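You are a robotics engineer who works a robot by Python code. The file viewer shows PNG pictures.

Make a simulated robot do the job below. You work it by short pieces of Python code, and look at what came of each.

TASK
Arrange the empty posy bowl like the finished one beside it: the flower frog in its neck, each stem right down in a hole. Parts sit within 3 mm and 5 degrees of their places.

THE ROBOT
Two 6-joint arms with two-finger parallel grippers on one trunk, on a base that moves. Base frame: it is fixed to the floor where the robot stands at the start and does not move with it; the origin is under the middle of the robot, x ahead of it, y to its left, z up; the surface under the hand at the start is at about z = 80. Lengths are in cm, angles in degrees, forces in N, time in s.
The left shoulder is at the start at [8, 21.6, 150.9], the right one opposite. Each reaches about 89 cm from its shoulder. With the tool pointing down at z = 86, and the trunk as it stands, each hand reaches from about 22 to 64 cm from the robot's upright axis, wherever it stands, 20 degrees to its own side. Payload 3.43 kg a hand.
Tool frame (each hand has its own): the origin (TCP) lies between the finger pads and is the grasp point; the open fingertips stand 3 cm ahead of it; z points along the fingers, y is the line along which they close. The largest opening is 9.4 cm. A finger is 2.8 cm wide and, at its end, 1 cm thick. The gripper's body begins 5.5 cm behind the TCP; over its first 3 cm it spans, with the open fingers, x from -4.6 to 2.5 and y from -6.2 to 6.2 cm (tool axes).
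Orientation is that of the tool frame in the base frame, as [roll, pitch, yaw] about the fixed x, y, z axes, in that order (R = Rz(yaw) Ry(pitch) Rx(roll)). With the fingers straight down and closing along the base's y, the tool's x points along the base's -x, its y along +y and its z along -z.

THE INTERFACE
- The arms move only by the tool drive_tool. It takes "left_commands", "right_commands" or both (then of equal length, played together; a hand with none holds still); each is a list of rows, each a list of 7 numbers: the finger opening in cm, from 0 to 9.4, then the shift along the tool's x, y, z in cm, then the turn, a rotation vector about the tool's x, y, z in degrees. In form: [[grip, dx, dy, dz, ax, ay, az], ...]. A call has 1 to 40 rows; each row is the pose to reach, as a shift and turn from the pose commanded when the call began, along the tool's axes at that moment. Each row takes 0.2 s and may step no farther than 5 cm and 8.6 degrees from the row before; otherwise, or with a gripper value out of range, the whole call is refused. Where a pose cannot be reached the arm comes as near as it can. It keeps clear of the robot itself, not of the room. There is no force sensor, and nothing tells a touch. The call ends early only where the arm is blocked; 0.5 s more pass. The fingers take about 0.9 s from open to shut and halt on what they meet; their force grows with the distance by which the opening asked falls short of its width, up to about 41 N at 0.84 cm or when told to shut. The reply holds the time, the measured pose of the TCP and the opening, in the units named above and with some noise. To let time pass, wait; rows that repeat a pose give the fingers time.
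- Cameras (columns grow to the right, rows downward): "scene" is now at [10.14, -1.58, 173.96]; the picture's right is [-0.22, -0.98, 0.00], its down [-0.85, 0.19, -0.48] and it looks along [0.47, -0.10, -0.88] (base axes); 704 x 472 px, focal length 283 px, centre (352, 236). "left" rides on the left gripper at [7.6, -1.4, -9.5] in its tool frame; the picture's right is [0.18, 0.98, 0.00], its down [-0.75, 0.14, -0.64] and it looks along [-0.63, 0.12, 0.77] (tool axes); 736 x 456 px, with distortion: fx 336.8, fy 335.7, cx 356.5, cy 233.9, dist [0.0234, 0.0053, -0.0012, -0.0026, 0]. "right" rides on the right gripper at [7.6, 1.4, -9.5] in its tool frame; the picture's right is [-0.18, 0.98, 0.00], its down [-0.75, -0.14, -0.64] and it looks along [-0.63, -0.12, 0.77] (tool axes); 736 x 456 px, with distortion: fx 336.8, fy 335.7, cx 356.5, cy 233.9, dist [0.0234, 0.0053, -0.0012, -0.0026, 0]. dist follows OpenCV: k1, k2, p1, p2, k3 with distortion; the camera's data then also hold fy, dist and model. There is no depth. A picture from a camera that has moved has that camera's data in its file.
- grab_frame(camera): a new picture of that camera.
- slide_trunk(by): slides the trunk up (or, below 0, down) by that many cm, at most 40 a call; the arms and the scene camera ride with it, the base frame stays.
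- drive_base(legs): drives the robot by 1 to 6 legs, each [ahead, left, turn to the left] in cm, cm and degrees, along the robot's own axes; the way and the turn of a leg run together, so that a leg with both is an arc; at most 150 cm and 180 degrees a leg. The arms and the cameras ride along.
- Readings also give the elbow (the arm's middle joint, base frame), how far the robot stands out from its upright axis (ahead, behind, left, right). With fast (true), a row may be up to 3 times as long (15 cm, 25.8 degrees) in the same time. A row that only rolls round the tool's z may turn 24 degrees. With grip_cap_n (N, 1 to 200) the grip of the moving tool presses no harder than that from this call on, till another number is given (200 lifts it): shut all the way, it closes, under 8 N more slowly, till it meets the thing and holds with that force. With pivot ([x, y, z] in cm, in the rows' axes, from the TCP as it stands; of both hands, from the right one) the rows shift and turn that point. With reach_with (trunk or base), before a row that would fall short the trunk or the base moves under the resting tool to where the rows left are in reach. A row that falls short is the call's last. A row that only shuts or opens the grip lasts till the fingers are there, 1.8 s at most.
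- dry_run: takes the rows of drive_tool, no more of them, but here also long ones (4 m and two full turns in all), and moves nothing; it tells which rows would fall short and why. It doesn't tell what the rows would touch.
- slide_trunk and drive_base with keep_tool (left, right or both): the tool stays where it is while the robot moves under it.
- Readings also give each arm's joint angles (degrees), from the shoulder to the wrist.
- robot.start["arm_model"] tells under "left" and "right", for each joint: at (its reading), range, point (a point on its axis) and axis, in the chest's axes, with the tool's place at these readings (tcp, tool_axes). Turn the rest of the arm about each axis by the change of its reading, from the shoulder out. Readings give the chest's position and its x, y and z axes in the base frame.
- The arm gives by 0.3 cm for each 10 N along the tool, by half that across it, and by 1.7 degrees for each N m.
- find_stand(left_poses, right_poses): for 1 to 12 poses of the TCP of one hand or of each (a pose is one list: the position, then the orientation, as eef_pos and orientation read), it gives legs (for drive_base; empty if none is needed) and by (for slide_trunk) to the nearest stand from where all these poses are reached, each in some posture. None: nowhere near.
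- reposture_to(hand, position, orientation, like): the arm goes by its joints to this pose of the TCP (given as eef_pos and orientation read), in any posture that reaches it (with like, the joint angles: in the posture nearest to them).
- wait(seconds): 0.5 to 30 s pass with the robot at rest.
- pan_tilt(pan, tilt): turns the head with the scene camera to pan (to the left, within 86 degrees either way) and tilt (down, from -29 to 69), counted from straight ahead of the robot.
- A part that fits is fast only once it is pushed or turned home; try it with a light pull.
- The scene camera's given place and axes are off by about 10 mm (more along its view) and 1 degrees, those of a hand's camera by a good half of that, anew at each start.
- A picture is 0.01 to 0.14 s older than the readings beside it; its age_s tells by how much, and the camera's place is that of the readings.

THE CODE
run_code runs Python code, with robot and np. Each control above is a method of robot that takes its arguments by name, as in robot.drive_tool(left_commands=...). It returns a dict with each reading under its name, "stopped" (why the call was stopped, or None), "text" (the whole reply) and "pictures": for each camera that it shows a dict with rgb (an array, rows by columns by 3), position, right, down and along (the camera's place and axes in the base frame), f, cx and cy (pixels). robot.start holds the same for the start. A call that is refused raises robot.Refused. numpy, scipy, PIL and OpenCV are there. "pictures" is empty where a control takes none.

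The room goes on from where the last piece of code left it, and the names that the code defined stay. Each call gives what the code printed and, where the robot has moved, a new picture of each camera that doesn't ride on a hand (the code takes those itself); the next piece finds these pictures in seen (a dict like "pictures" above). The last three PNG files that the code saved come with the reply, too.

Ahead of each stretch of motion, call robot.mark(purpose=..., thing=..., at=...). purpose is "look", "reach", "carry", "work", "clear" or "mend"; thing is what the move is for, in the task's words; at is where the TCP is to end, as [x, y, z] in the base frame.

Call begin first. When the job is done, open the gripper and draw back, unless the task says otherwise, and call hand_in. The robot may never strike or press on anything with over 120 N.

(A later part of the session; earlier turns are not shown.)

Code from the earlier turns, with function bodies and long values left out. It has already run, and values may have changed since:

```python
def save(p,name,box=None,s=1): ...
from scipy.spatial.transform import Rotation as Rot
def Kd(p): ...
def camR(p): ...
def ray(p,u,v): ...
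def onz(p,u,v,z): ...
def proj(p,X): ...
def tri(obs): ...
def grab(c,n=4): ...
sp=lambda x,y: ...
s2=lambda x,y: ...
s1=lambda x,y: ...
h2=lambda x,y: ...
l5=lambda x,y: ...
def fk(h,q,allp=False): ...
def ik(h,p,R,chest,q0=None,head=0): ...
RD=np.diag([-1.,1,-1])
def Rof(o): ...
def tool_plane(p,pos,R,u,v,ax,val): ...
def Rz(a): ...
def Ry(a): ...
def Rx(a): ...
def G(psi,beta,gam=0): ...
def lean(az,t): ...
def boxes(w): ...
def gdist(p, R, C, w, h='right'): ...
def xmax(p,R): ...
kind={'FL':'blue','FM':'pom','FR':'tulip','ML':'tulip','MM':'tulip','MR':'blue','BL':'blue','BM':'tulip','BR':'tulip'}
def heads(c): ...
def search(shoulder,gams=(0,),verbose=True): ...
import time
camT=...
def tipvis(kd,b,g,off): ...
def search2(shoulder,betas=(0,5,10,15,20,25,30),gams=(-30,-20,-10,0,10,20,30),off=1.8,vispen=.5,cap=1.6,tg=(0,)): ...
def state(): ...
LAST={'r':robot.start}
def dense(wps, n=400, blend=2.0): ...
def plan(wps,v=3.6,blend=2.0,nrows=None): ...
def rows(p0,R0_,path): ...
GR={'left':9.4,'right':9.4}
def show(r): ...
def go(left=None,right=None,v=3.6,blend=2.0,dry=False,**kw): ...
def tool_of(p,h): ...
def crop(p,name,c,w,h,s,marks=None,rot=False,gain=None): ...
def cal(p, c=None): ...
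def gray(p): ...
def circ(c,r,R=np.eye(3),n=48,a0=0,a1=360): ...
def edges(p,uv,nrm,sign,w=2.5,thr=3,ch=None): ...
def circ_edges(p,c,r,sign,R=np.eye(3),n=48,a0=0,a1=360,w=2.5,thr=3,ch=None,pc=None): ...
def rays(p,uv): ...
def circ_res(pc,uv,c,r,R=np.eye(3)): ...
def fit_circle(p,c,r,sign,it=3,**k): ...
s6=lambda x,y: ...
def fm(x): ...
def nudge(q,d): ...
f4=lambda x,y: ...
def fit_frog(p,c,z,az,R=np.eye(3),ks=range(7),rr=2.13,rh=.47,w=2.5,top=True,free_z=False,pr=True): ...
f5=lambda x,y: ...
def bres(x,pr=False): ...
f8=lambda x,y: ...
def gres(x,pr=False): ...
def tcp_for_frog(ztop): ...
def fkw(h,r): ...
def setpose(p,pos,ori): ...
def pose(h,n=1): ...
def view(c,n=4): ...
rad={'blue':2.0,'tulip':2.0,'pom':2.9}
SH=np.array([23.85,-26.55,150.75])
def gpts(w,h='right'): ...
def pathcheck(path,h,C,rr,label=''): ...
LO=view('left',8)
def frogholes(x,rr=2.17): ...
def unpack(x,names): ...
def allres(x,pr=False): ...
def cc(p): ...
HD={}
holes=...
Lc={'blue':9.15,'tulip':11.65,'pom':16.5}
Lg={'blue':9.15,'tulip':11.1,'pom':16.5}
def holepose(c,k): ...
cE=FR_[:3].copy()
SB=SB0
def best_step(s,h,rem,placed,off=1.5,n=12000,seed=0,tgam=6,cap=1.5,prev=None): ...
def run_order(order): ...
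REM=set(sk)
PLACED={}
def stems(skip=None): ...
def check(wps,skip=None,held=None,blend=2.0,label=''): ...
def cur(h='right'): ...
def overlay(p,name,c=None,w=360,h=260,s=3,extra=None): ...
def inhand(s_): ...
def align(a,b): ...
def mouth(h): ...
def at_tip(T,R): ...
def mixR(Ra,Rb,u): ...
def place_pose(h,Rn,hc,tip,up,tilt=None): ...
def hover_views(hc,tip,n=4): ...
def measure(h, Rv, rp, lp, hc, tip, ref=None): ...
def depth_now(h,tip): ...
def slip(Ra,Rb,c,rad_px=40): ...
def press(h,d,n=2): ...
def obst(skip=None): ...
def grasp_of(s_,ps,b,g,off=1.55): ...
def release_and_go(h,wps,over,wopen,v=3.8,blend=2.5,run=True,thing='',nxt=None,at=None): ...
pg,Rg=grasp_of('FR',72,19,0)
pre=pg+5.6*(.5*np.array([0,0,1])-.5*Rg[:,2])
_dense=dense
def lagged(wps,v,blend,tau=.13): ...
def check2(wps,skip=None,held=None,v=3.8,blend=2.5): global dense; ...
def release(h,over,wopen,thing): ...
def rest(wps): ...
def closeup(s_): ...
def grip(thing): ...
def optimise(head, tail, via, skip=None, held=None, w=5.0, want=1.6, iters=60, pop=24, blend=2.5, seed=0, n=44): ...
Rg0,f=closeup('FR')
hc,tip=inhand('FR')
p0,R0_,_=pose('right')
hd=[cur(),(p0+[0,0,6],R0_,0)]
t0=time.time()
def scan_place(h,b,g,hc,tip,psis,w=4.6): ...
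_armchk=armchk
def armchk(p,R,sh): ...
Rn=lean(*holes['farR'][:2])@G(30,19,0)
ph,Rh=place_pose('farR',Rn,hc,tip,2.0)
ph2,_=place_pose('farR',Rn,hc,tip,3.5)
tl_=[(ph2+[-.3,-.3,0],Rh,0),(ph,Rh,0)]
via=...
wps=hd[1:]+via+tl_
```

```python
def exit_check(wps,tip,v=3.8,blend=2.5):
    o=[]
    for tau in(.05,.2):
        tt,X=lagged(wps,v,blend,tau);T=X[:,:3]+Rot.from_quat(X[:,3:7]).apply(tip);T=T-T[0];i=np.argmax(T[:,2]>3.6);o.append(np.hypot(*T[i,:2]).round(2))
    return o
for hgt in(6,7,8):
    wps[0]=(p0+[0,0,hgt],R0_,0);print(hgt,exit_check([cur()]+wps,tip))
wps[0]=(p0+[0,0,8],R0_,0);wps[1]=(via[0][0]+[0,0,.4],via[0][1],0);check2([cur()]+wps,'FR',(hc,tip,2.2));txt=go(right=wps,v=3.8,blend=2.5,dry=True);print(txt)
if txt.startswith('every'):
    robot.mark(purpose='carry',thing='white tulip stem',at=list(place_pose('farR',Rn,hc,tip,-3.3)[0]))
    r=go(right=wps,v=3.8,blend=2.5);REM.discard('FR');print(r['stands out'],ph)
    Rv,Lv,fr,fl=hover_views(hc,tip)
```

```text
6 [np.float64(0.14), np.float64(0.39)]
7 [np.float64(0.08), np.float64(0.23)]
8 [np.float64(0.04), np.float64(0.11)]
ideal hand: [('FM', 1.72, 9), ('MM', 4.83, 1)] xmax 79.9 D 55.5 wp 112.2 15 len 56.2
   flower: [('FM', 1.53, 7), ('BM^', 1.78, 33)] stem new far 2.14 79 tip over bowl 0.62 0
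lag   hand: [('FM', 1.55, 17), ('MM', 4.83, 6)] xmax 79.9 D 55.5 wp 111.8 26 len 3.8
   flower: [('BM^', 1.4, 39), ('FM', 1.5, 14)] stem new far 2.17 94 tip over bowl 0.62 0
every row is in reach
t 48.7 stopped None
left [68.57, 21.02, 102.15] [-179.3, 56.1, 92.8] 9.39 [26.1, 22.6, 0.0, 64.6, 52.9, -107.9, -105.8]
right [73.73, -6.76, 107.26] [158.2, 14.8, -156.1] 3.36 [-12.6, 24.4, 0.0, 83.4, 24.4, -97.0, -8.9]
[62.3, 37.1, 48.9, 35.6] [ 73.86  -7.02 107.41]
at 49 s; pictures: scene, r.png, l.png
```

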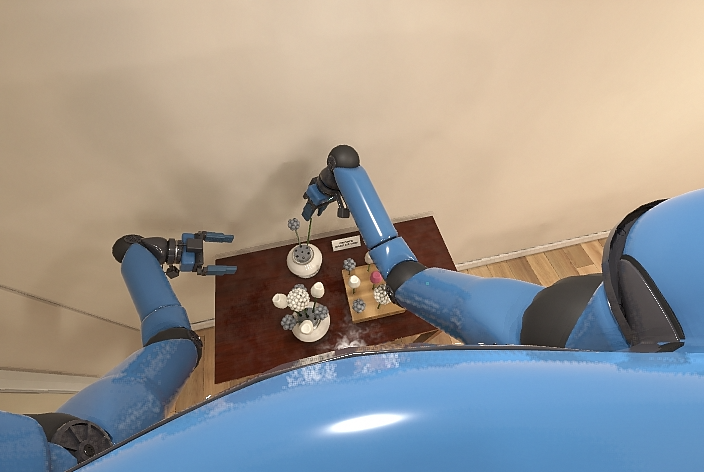

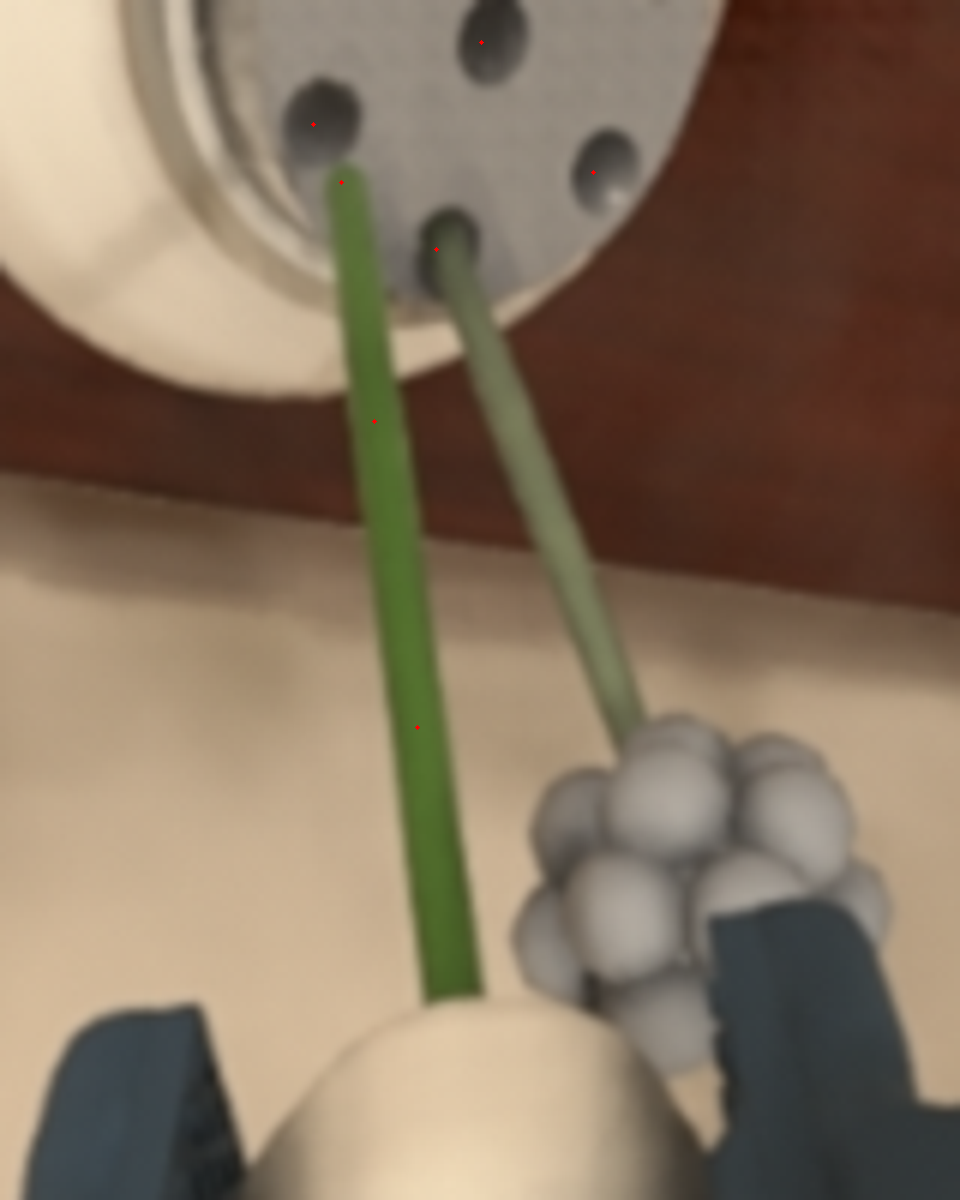

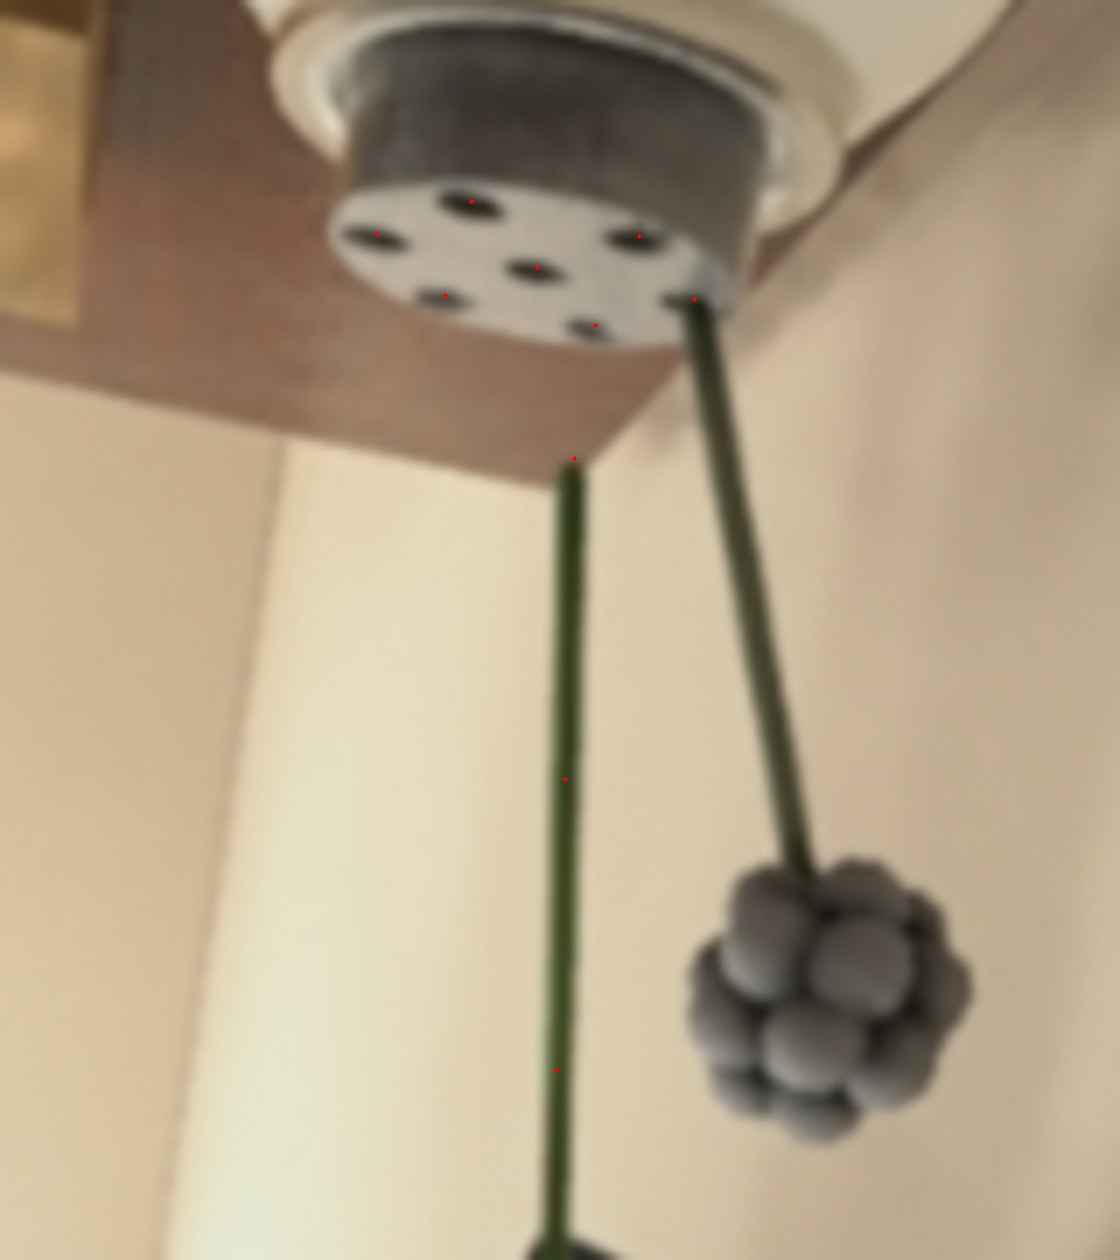

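```python
def insert(h,s_,hc,tip,thing,depth=3.7,tilt=None):
    Rn=pose('right')[1]
    wps=[(*place_pose(h,Rn,hc,tip,.7,tilt),0),(*place_pose(h,Rn,hc,tip,-depth,tilt),0)]
    check([cur()]+wps,s_,(hc,tip,rad[holes[h][2]]),blend=.4)
    robot.mark(purpose='work',thing=thing,at=list(wps[-1][0]))
    r=go(right=wps,v=1.0,blend=.4);print(r['stands out'],r['chest axes'],'depth',depth_now(h,tip));return r
hc,tip=measure('farR',Rv,(fr(346,182),fr(455,990),fr(322,124)),(fl(572,472),fl(555,1225),fl(592,329)),hc,tip)
Rin,Lin=Rv,Lv
r=insert('farR','FR',hc,tip,'white tulip stem')
Rv,Lv,fr,fl=hover_views(hc,tip);print('slip',slip(Rin,Rv,proj(camT,hc)[0]+[0,-30],28),'bowl',slip(Lin,Lv,fl(540,120),24))
```

```text
shift [-1.54 -0.08]
  shift [ 0.36 -0.54]
tip [71.28 -2.22 91.78] gap [0.03 0.03] cond 0.96 len 15.23 tip in hand [ 4.35 -0.74 15.71] was [ 4.28 -0.7  15.64] head [-0.36 -0.08  1.23] was [-0.3   0.    1.21]
 hand: [('new far', 1.51, 79), ('BM^', 11.3, 79)] xmax 79.8 D 57.4 wp 97.3 0 len 5.4
   flower: [('new far', 2.06, 79), ('BL', 13.49, 79)] stem new far 1.58 72 tip over bowl -3.51 79
t 50.4 stopped None
left [68.5, 20.93, 102.08] [-179.3, 56.1, 92.8] 9.39 [26.1, 22.6, 0.0, 64.6, 52.9, -107.9, -105.9]
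right [73.14, -5.63, 102.35] [158.0, 16.2, -156.6] 3.36 [-14.1, 21.7, 0.0, 78.4, 24.3, -88.0, -10.7]
[61.4, 37.1, 48.9, 35.6] [[1.0, -0.0009, 0.0002], [0.0009, 1.0, 0.0001], [-0.0002, -0.0001, 1.0]] depth (np.float64(-3.36), array([ 0.41,  0.05, -0.06]))
slip (array([0.45, 0.25]), 0.92) bowl (array([ 0.25, -0.15]), 1.0)
at 50 s; pictures: scene, r.png, l.png
```

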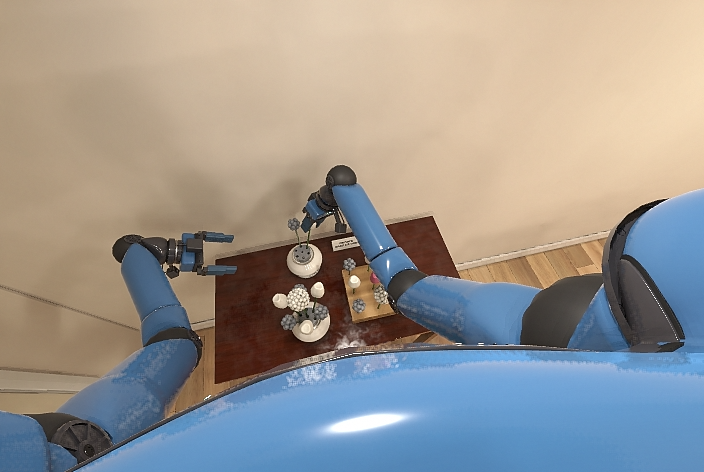

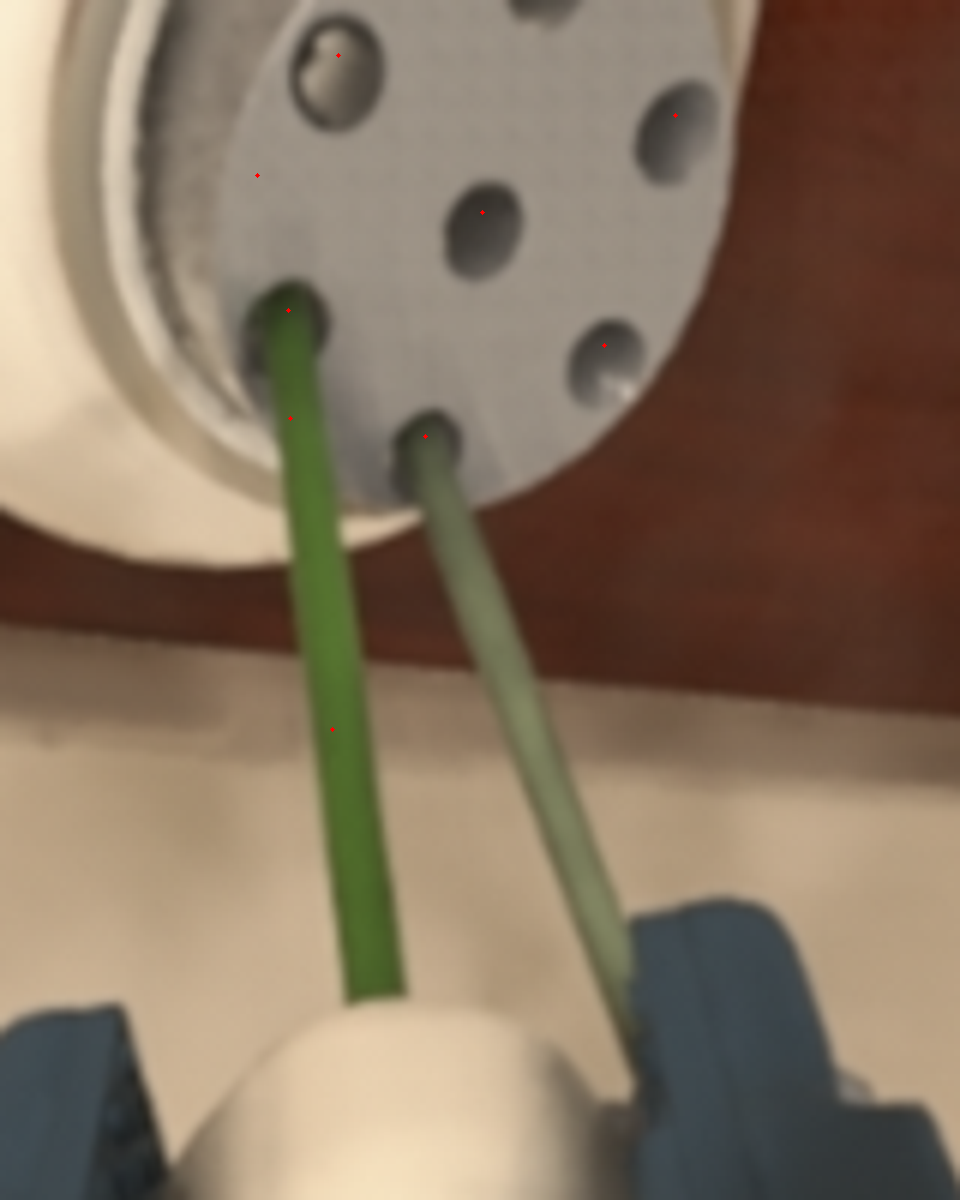

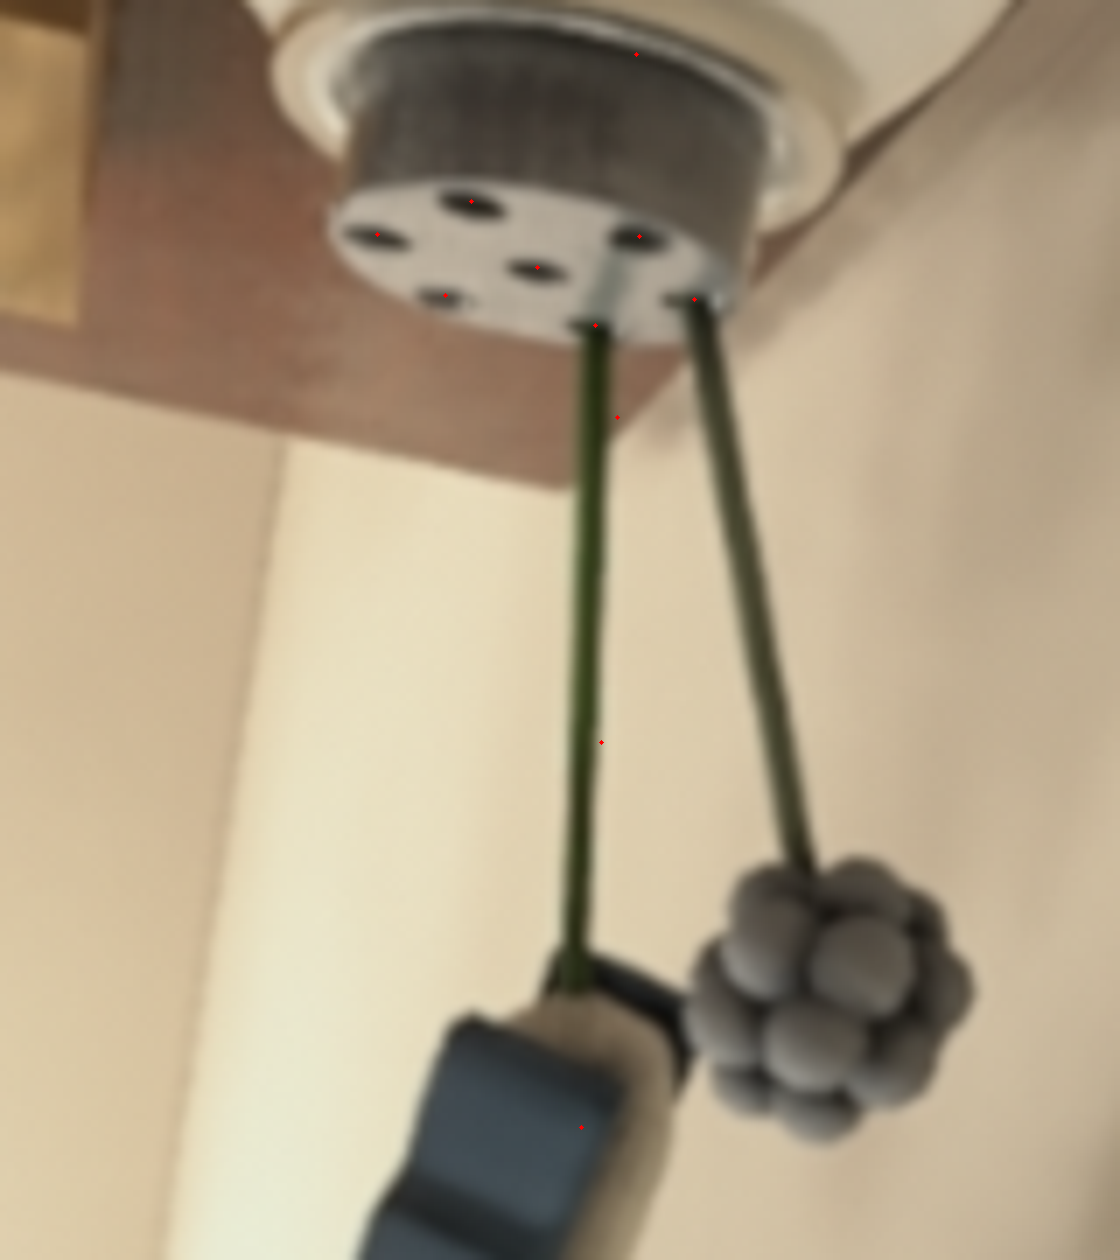

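```python
def settled(h): return mouth(h)[0]+{'blue':9.4,'tulip':11.9,'pom':16.8}[holes[h][2]]*lean(holes[h][0],20.5 if holes[h][1] else 0)[:,2]
PLACED['farR']=settled('farR')
def choose(s_,h,off=1.55,n=6000,seed=0,gm=None,cap=1.4,prev=10,lo=(-5,-60,-60),hi=(26,105,105),w=None):
    kd=kind[s_];rng=np.random.default_rng(seed);gm=gm if gm is not None else (15 if kd=='blue' else 6)
    LOW=np.array([lo[0],-gm,lo[1],lo[2]]);HI=np.array([hi[0],gm,hi[1],hi[2]]);X=rng.uniform(LOW,HI,(n,4))
    nm,C,rr=obst(s_);rr=rr+np.array([.5*k.startswith('fin') for k in nm]);w=w or {'blue':5.0,'tulip':4.7,'pom':6.8}[kd]
    u=HD[s_]-SB[s_];u/=np.linalg.norm(u);g=HD[s_]+u*(Lg[kd]-Lc[kd]);A=align(u,np.array([0,0,1.]));oo,Rh=holepose(cE,h)
    for it in range(3):
        Rg=(Rot.from_euler('ZXY',np.c_[X[:,2],X[:,1],-X[:,0]],degrees=True).as_matrix())@RD
        R=Rh@Rot.from_euler('z',(X[:,3]-X[:,2])[:,None],degrees=True).as_matrix()@A@Rg
        p=g-off*Rg[:,:,2];m=np.linalg.norm(C-g,axis=1)<19
        c1=np.min([(gdist(p+[0,0,q],Rg,C[m],w if q<3 else w-1)-rr[m]).min(1) for q in(0,2,4,6)],0)
        for q in(0,5,8):
            D,wp=armchk(p+[0,0,q],Rg,SH);c1=np.minimum(c1,np.minimum(67.8-D,(114.5-wp)*.7))
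        p2=oo+Rh[:,2]*Lg[kd]-off*R[:,:,2];m=np.linalg.norm(C-oo-Rh[:,2]*Lg[kd],axis=1)<24
        c2=np.min([(gdist(p2+q*Rh[:,2],R,C[m],w-.1 if q==0 else w-1.1)-rr[m]).min(1) for q in(0,2,5)],0)
        c2=np.minimum(c2,81.5-xmax(p2+5*Rh[:,2],R))
        for q in(0,5.3):
            D,wp=armchk(p2+q*Rh[:,2],R,SH);c2=np.minimum(c2,np.minimum(67.8-D,(114.5-wp)*.7))
        tp=np.array([0,0,off])-(Lg[kd]+3.5)*np.einsum('j,nji->ni',u,Rg);v=proj(camT,tp)[:,1]
        sc=np.minimum(np.minimum(c1,c2),cap)+.1*np.minimum(c1,2.5)+.1*np.minimum(c2,2.5)-.002*np.abs(X[:,2]-X[:,3])-.002*np.abs(X[:,2]-prev)-.008*np.abs(X[:,1])-.015*np.clip(25-v,0,25)
        i=np.argsort(-sc)[:30];best=(X[i[0]].round(0),c1[i[0]].round(2),c2[i[0]].round(2),v[i[0]].round(0))
        X=np.clip(np.repeat(X[i],60,0)+rng.normal(size=(1800,4))*[2,2,5,5]/(it+1),LOW,HI)
    print(s_,h,best);return best[0]
for s_ in('BM','ML'):
    choose(s_,'farL',prev=30);choose(s_,'farL',prev=30,gm=0.01);choose(s_,'farL',prev=30,lo=(-5,20,20));choose(s_,'farL',prev=30,hi=(26,20,20))
```

```text
BM farL (array([ 17.,   6., -35., -24.]), np.float64(1.2), np.float64(1.27), np.float64(33.0))
BM farL (array([ 17.,   0.,  88., -18.]), np.float64(1.1), np.float64(1.14), np.float64(27.0))
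BM farL (array([16., -4., 87., 85.]), np.float64(0.99), np.float64(1.01), np.float64(25.0))
BM farL (array([ 17.,   6., -35., -23.]), np.float64(1.21), np.float64(1.28), np.float64(33.0))
ML farL (array([13., -6.,  8., 95.]), np.float64(1.21), np.float64(1.27), np.float64(45.0))
ML farL (array([ 17.,   0.,  15., -11.]), np.float64(0.86), np.float64(0.87), np.float64(32.0))
ML farL (array([15., -6., 20., 94.]), np.float64(0.84), np.float64(1.47), np.float64(38.0))
ML farL (array([ 15.,   2.,  11., -13.]), np.float64(0.9), np.float64(0.9), np.float64(42.0))
at 50 s; pictures: none, as the robot has not moved
```

```python
def travel(h,s_,par,wopen,w,thing,nthing,over=.35,rise=6.5,run=True,via0=None,mix=.5,back=5.6,iters=40):
    global pg,Rg,pre,wps
    p0,R0_,_=pose('right');pg,Rg=grasp_of(s_,par[2],par[0],par[1])
    dv=mix*np.array([0,0,1])-(1-mix)*Rg[:,2];pre=pg+back*dv;check([(pre,Rg,w),(pg,Rg,w)],s_,label='descent')
    a=mouth(h)[1]*.5-.5*R0_[:,2];hd=[(p0,R0_,wopen),(p0+rise*a,R0_,wopen)];tl=[(pre+2*dv,Rg,w),(pre,Rg,w)]
    mid=(hd[1][0]+tl[0][0])/2;mid[2]=max(hd[1][0][2],tl[0][0][2])+1
    via=optimise(hd,tl,via0 or [(mid,mixR(R0_,Rg,.5),w)],w=max(w,wopen),iters=iters)
    wps=hd[1:]+via+tl;check2([hd[0]]+wps);print(go(right=wps,v=3.8,blend=2.5,dry=True))
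def run_travel(h,s_,wopen,thing,nthing,over=.35):
    global Rv,Lv,f,fl
    release(h,over,wopen,thing)
    robot.mark(purpose='reach',thing=nthing,at=list(pg))
    r=go(right=wps,v=3.8,blend=2.5)
    Rv=view('right');f=overlay(Rv,'r.png',w=700,h=340,s=2,extra=np.array(list(SB.values())));print(pre,Rv['tp'])
    Lv=view('left');fl=overlay(LO|{'rgb':Lv['rgb']},'l.png',c=(365,170),w=220,h=300,s=4)
PLACED['farR']=pose('right')[0]+pose('right')[1]@hc
w=4.7;travel('farR','BM',(17,6,-35),4.7,w,'','')
```

```text
descent hand: [('BR', 1.16, 65), ('MM^', 1.25, 79)] xmax 64.7 D 46.3 wp 94.4 0 len 5.5
cost 81.1 [array([ 62.1, -17.3, 111. ])]
ideal hand: [('new farR', 0.32, 3), ('new farR^', 0.61, 6)] xmax 79.3 D 57.5 wp 107.0 47 len 41.5
lag   hand: [('new farR', 0.32, 8), ('new farR^', 0.62, 11)] xmax 79.2 D 57.5 wp 106.3 40 len 3.0
every row is in reach
at 50 s; pictures: scene
```

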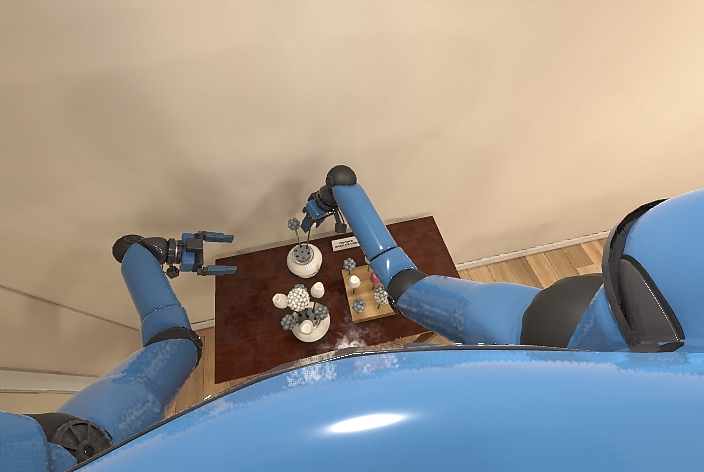

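```python
PLACED['farR']=settled('farR')
run_travel('farR','BM',4.7,'white tulip stem','white tulip stem')
```

```text
t 51.5 stopped None
left [68.55, 20.95, 102.06] [-179.3, 56.1, 92.8] 9.39 [26.1, 22.6, 0.0, 64.6, 52.9, -107.9, -105.8]
right [72.9, -5.72, 102.26] [158.1, 16.2, -156.7] 4.67 [-14.1, 21.6, 0.0, 78.6, 24.2, -88.2, -10.6]
t 54.9 stopped None
left [68.52, 20.95, 102.07] [-179.3, 56.1, 92.8] 9.39 [26.1, 22.6, 0.0, 64.6, 52.9, -107.9, -105.8]
right [59.04, -20.27, 102.3] [173.8, 16.8, 143.1] 4.67 [-15.5, -7.2, 0.0, 117.3, -9.3, -94.7, 49.3]
[ 59.01 -20.3  102.21] [ 59.04 -20.27 102.3 ]
at 55 s; pictures: scene, r.png, l.png
```

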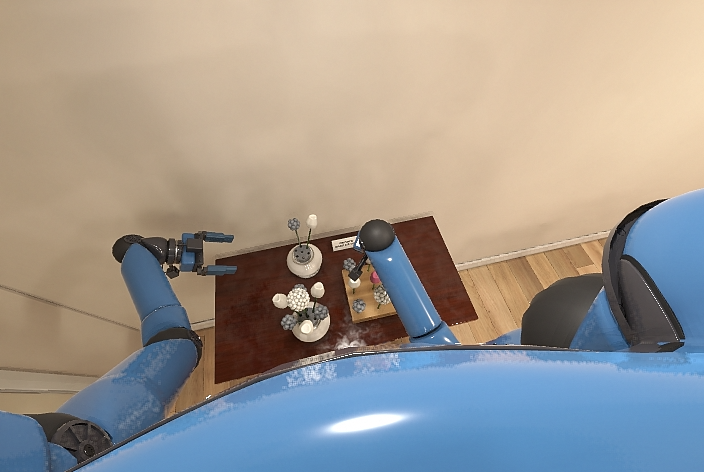

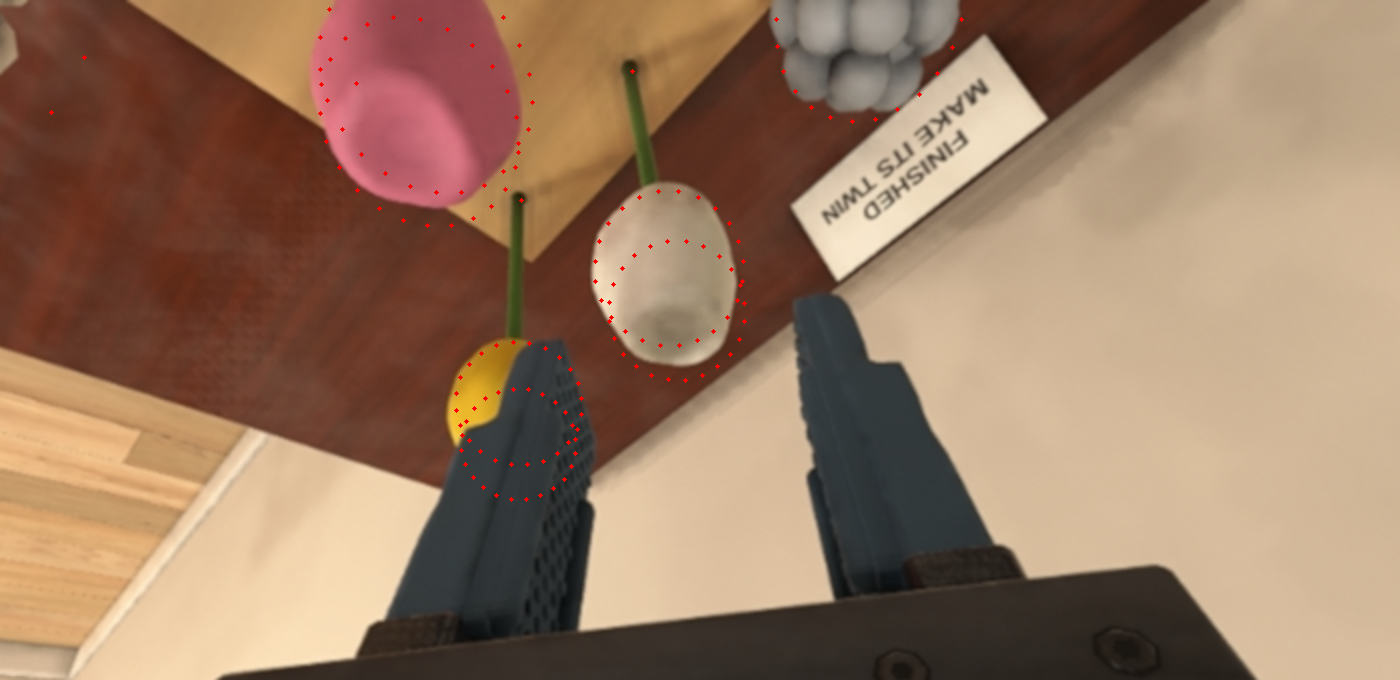

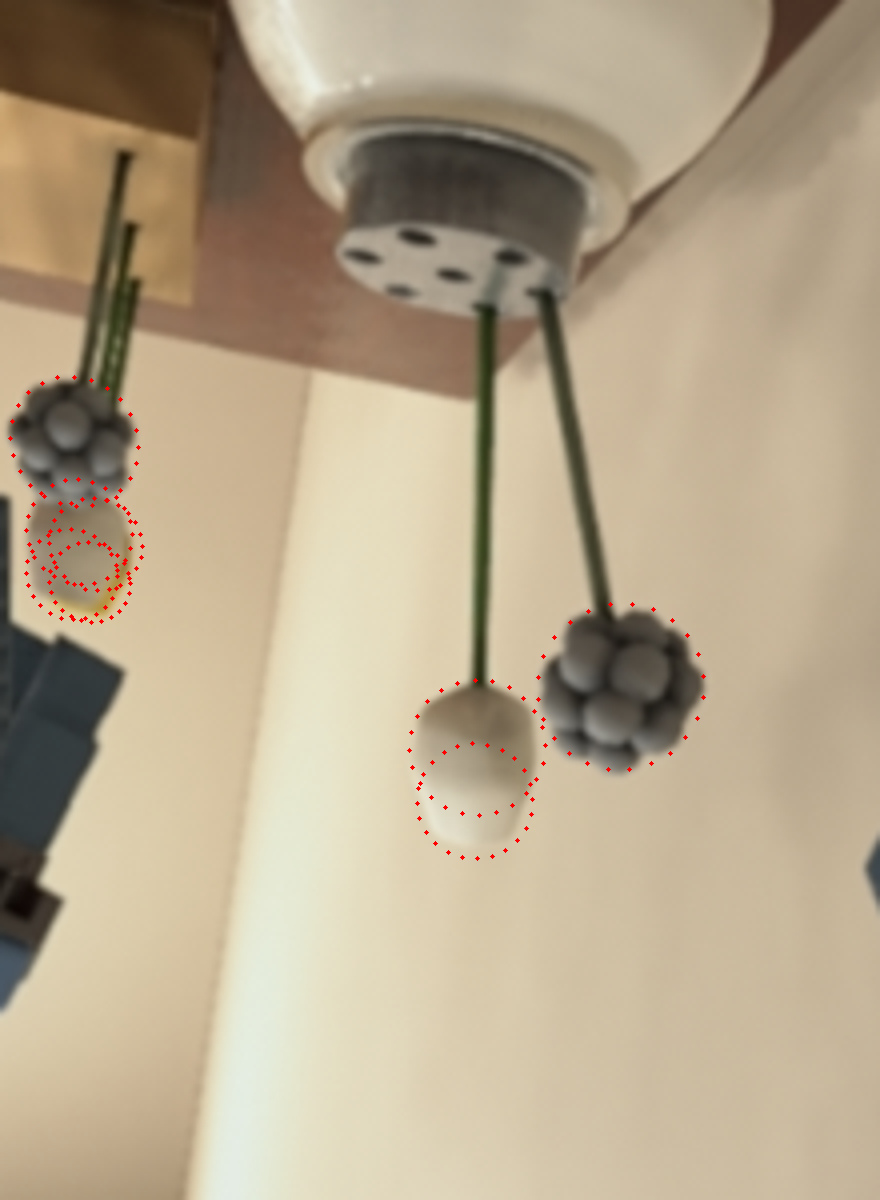

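```python
def descend(s_,duv,thing):
    global pg,Rv,f
    pc=cc(Rv);d=(HD[s_]-pc['position'])@pc['along'];dx=(duv[0]*pc['right']+duv[1]*pc['down'])*d/337;dx[2]*=.5;HD[s_]=HD[s_]+dx;pg=pg+dx
    check([cur(),(pg,Rg,w)],s_)
    robot.mark(purpose='reach',thing=thing,at=list(pg))
    r=go(right=[(pg,Rg,w)],v=2.2);Rv,f=closeup(s_);print(pg,Rv['tp'])
descend('BM',(-2,-4),'white tulip stem')
```

```text
hand: [('MM^', 1.1, 79), ('BR', 1.21, 65)] xmax 64.6 D 46.3 wp 94.7 0 len 5.7
t 56.4 stopped None
left [68.53, 20.95, 102.06] [-179.3, 56.1, 92.8] 9.39 [26.1, 22.6, 0.0, 64.6, 52.9, -107.9, -105.8]
right [59.69, -20.44, 96.58] [173.8, 16.8, 143.1] 4.67 [-14.9, -7.6, 0.0, 107.4, -9.2, -84.4, 50.4]
[ 59.71 -20.51  96.66] [ 59.69 -20.44  96.58]
at 56 s; pictures: scene, r.png
```

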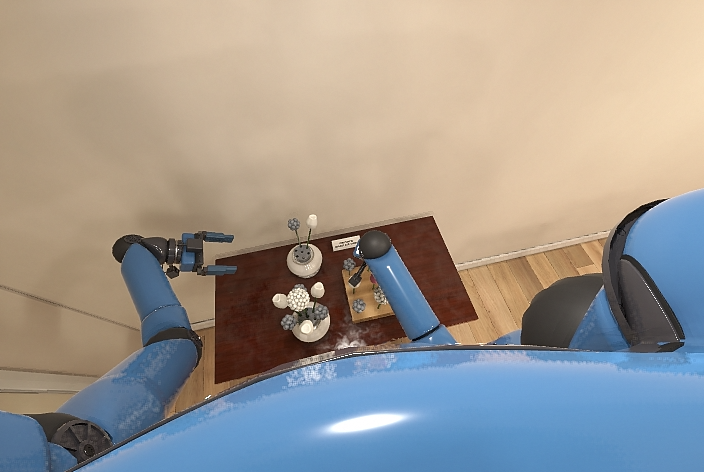

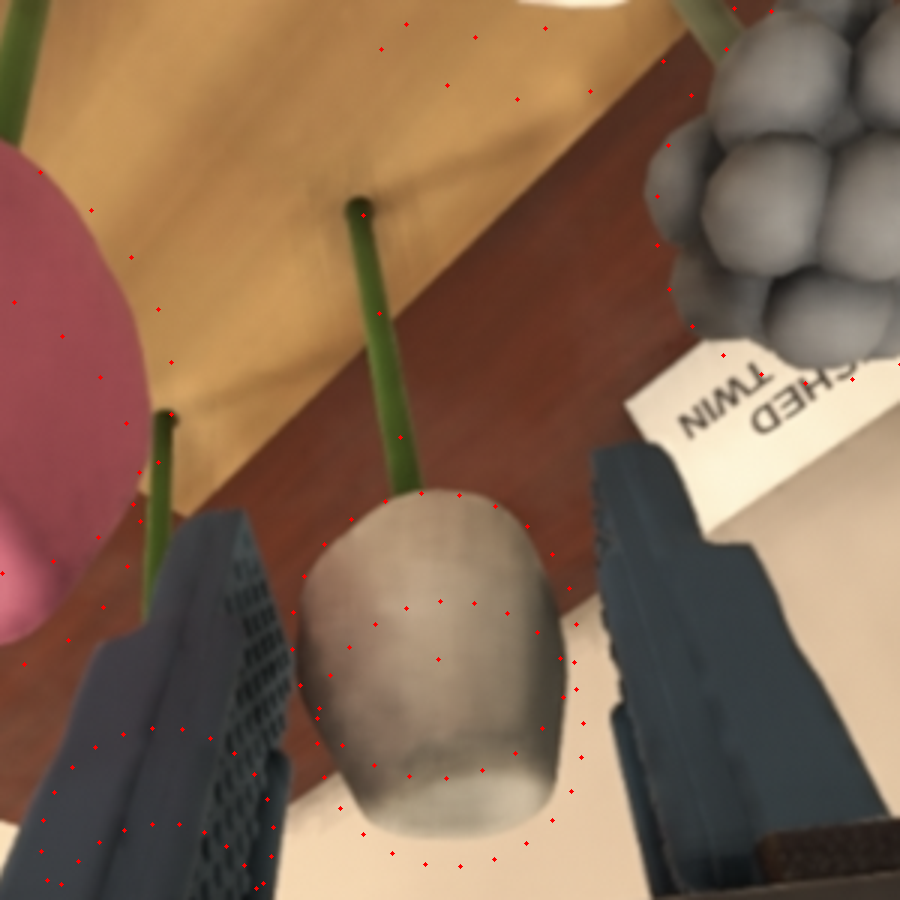

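```python
grip('white tulip stem')
Rg0,f=closeup('BM')
hc,tip=inhand('BM');print(hc,tip);p0,R0_,_=pose('right')
scan_place('farL',17,6,hc,tip,range(-50,1,8),w=4.6)
```

```text
t 58.3 stopped None
left [68.53, 20.95, 102.06] [-179.3, 56.1, 92.8] 9.39 [26.1, 22.6, 0.0, 64.6, 52.9, -107.9, -105.8]
right [59.7, -20.47, 96.62] [173.8, 17.0, 143.2] 3.37 [-15.0, -7.7, 0.0, 107.5, -9.3, -84.3, 50.5]
[-0.18  0.    0.99] [ 3.64 -1.07 15.59]
-50 clear 2.3 new far xmax [79.  79.3 79.5 79.8] D 69.2 wp 89.1
-42 clear 1.94 new far xmax [78.8 79.1 79.3 79.6] D 68.5 wp 94.1
-34 clear 1.61 new far xmax [78.5 78.8 79.  79.3] D 67.7 wp 96.1
-26 clear 1.31 new far xmax [78.1 78.4 78.6 78.9] D 67.1 wp 97.0
-18 clear 0.97 new far xmax [77.6 77.9 78.1 78.4] D 66.5 wp 97.4
-10 clear 0.6 new far xmax [77.1 77.4 77.6 77.9] D 65.9 wp 97.7
-2 clear 0.3 new far xmax [76.5 76.7 77.  77.2] D 65.5 wp 97.9
at 58 s; pictures: scene, r.png
```

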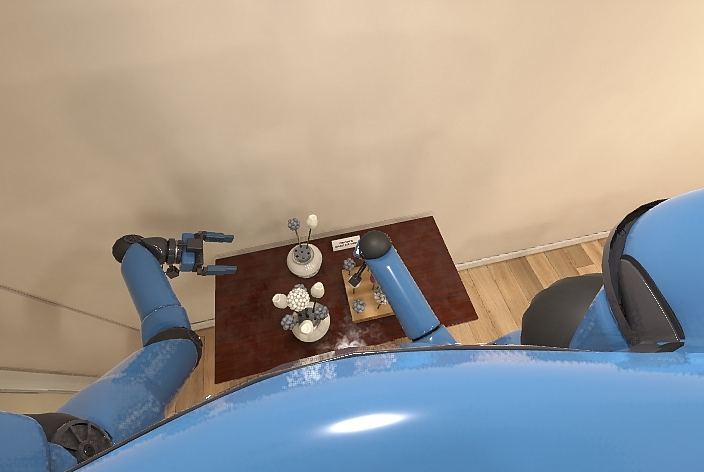

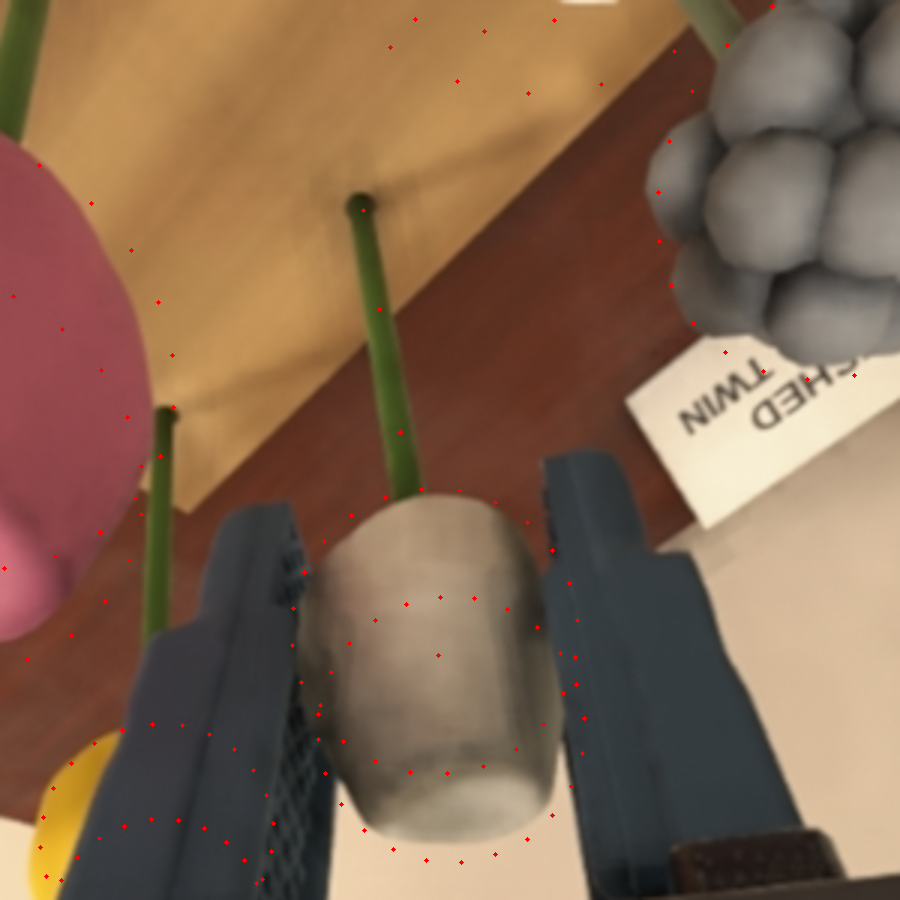

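```python
def plan_carry(s_,h,ps,b,g,tips,iters=70,lift=8,app=(0,0,0),tilt=None,fw=0):
    global wps,ph,Rh,Rn
    p0,R0_,_=pose('right');kd=kind[s_];hr={'blue':2.0,'tulip':2.2,'pom':2.9}[kd]
    Rn=lean(*holes[h][:2])@G(ps,b,g);ph,Rh=place_pose(h,Rn,hc,tip,2.0,tilt);ph2,_=place_pose(h,Rn,hc,tip,3.5,tilt)
    hd=[cur(),(p0+[0,0,lift],R0_,0)];tl=[(ph2+app,Rh,0),(ph,Rh,0)]
    v0=[]
    for i,T in enumerate(tips):
        R=Ry(-fw)@mixR(R0_,Rh,(i+1)/(len(tips)+1));v0.append((np.array(T)-R@tip,R,0))
    via=optimise(hd,tl,v0,s_,(hc,tip,hr),w=LAST['r']['right_opening']+.2,iters=iters,want=1.9)
    wps=hd[1:]+via+tl;check2([cur()]+wps,s_,(hc,tip,hr));print(go(right=wps,v=3.8,blend=2.5,dry=True),'exit',exit_check([cur()]+wps,tip))
    print([(a[0]+a[1]@tip).round(1) for a in wps]);print([a[1][:,2].round(2) for a in wps])
    t,X=_dense([cur()]+wps,n=40);pl,Rl,_=pose('left');W=(X[:,None,:3]+np.einsum('nij,mj->nmi',Rot.from_quat(X[:,3:7]).as_matrix(),gpts(4))).reshape(-1,3)
    print('to left hand',gdist(pl[None],Rl[None],W,9.4,'left').min().round(1))
def run_carry(s_,h,thing):
    global Rv,Lv,fr,fl,r
    robot.mark(purpose='carry',thing=thing,at=list(place_pose(h,Rn,hc,tip,-3.3)[0]))
    r=go(right=wps,v=3.8,blend=2.5);REM.discard(s_);print(r['stands out'],ph)
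    Rv,Lv,fr,fl=hover_views(hc,tip)
plan_carry('BM','farL',-23,17,6,[(64,-14,97),(67,-1,95)],app=(-.6,0,0))
```

```text
cost 91.4 [array([ 62.8, -13. , 114. ]), array([ 70.9,   6.4, 111.8])]
ideal hand: [('MM^', 1.06, 0), ('MM', 1.24, 0)] xmax 78.7 D 66.2 wp 110.1 33 len 53.5
   flower: [('new far', 1.92, 56), ('BL', 1.96, 22)] stem new farR 1.98 49 tip over bowl 0.63 0
lag   hand: [('MM^', 1.06, 0), ('MM', 1.24, 0)] xmax 78.7 D 66.2 wp 109.6 40 len 3.8
   flower: [('new far', 1.94, 61), ('BL', 1.96, 28)] stem new farR 1.98 54 tip over bowl 0.63 0
every row is in reach exit [np.float64(0.02), np.float64(0.05)]
[array([ 60.9, -20.6,  88.6]), array([ 65.7, -13.8,  98.3]), array([73.2,  4.7, 96. ]), array([70.9,  2.8, 93.5]), array([71.3,  2.4, 92. ])]
[array([ 0.3 , -0.09, -0.95]), array([ 0.4 , -0.11, -0.91]), array([ 0.36, -0.16, -0.92]), array([ 0.12, -0.31, -0.94]), array([ 0.12, -0.31, -0.94])]
to left hand 7.8
at 58 s; pictures: scene
```

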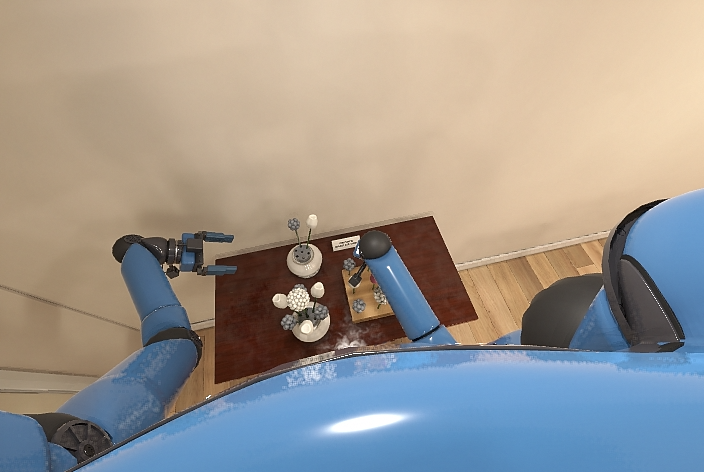

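```python
R_=mixR(wps[1][1],Rh,.7);wps[2]=at_tip([68.3,0,95.6],R_);check2([cur()]+wps,'BM',(hc,tip,2.2));txt=go(right=wps,v=3.8,blend=2.5,dry=True);print(txt)
```

```text
ideal hand: [('MM^', 1.06, 0), ('MM', 1.24, 0)] xmax 78.7 D 66.2 wp 113.0 52 len 45.9
   flower: [('BL', 1.97, 25), ('MM', 2.3, 0)] stem new far 2.14 79 tip over bowl 0.63 0
lag   hand: [('MM^', 1.06, 0), ('MM', 1.24, 0)] xmax 78.7 D 66.2 wp 113.0 51 len 3.4
   flower: [('BL', 1.96, 29), ('MM', 2.3, 0)] stem new far 2.15 85 tip over bowl 0.63 0
every row is in reach
at 58 s; pictures: scene
```

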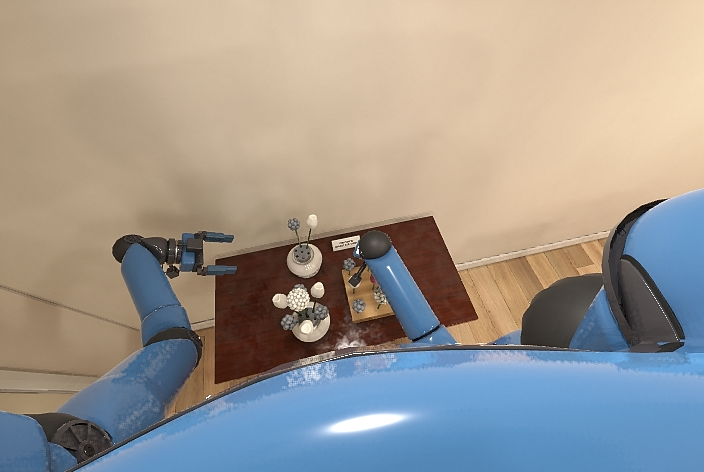

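```python
run_carry('BM','farL','white tulip stem')
```

```text
t 62.5 stopped None
left [68.54, 20.95, 102.06] [-179.3, 56.1, 92.8] 9.39 [26.1, 22.6, 0.0, 64.6, 52.9, -107.9, -105.8]
right [73.17, 7.07, 107.34] [-165.2, 13.0, 160.6] 3.37 [-40.7, 48.9, 0.0, 42.2, -18.6, -97.4, 60.4]
[61.2, 37.1, 48.9, 35.6] [ 73.17   7.05 107.27]
at 63 s; pictures: scene, r.png, l.png
```

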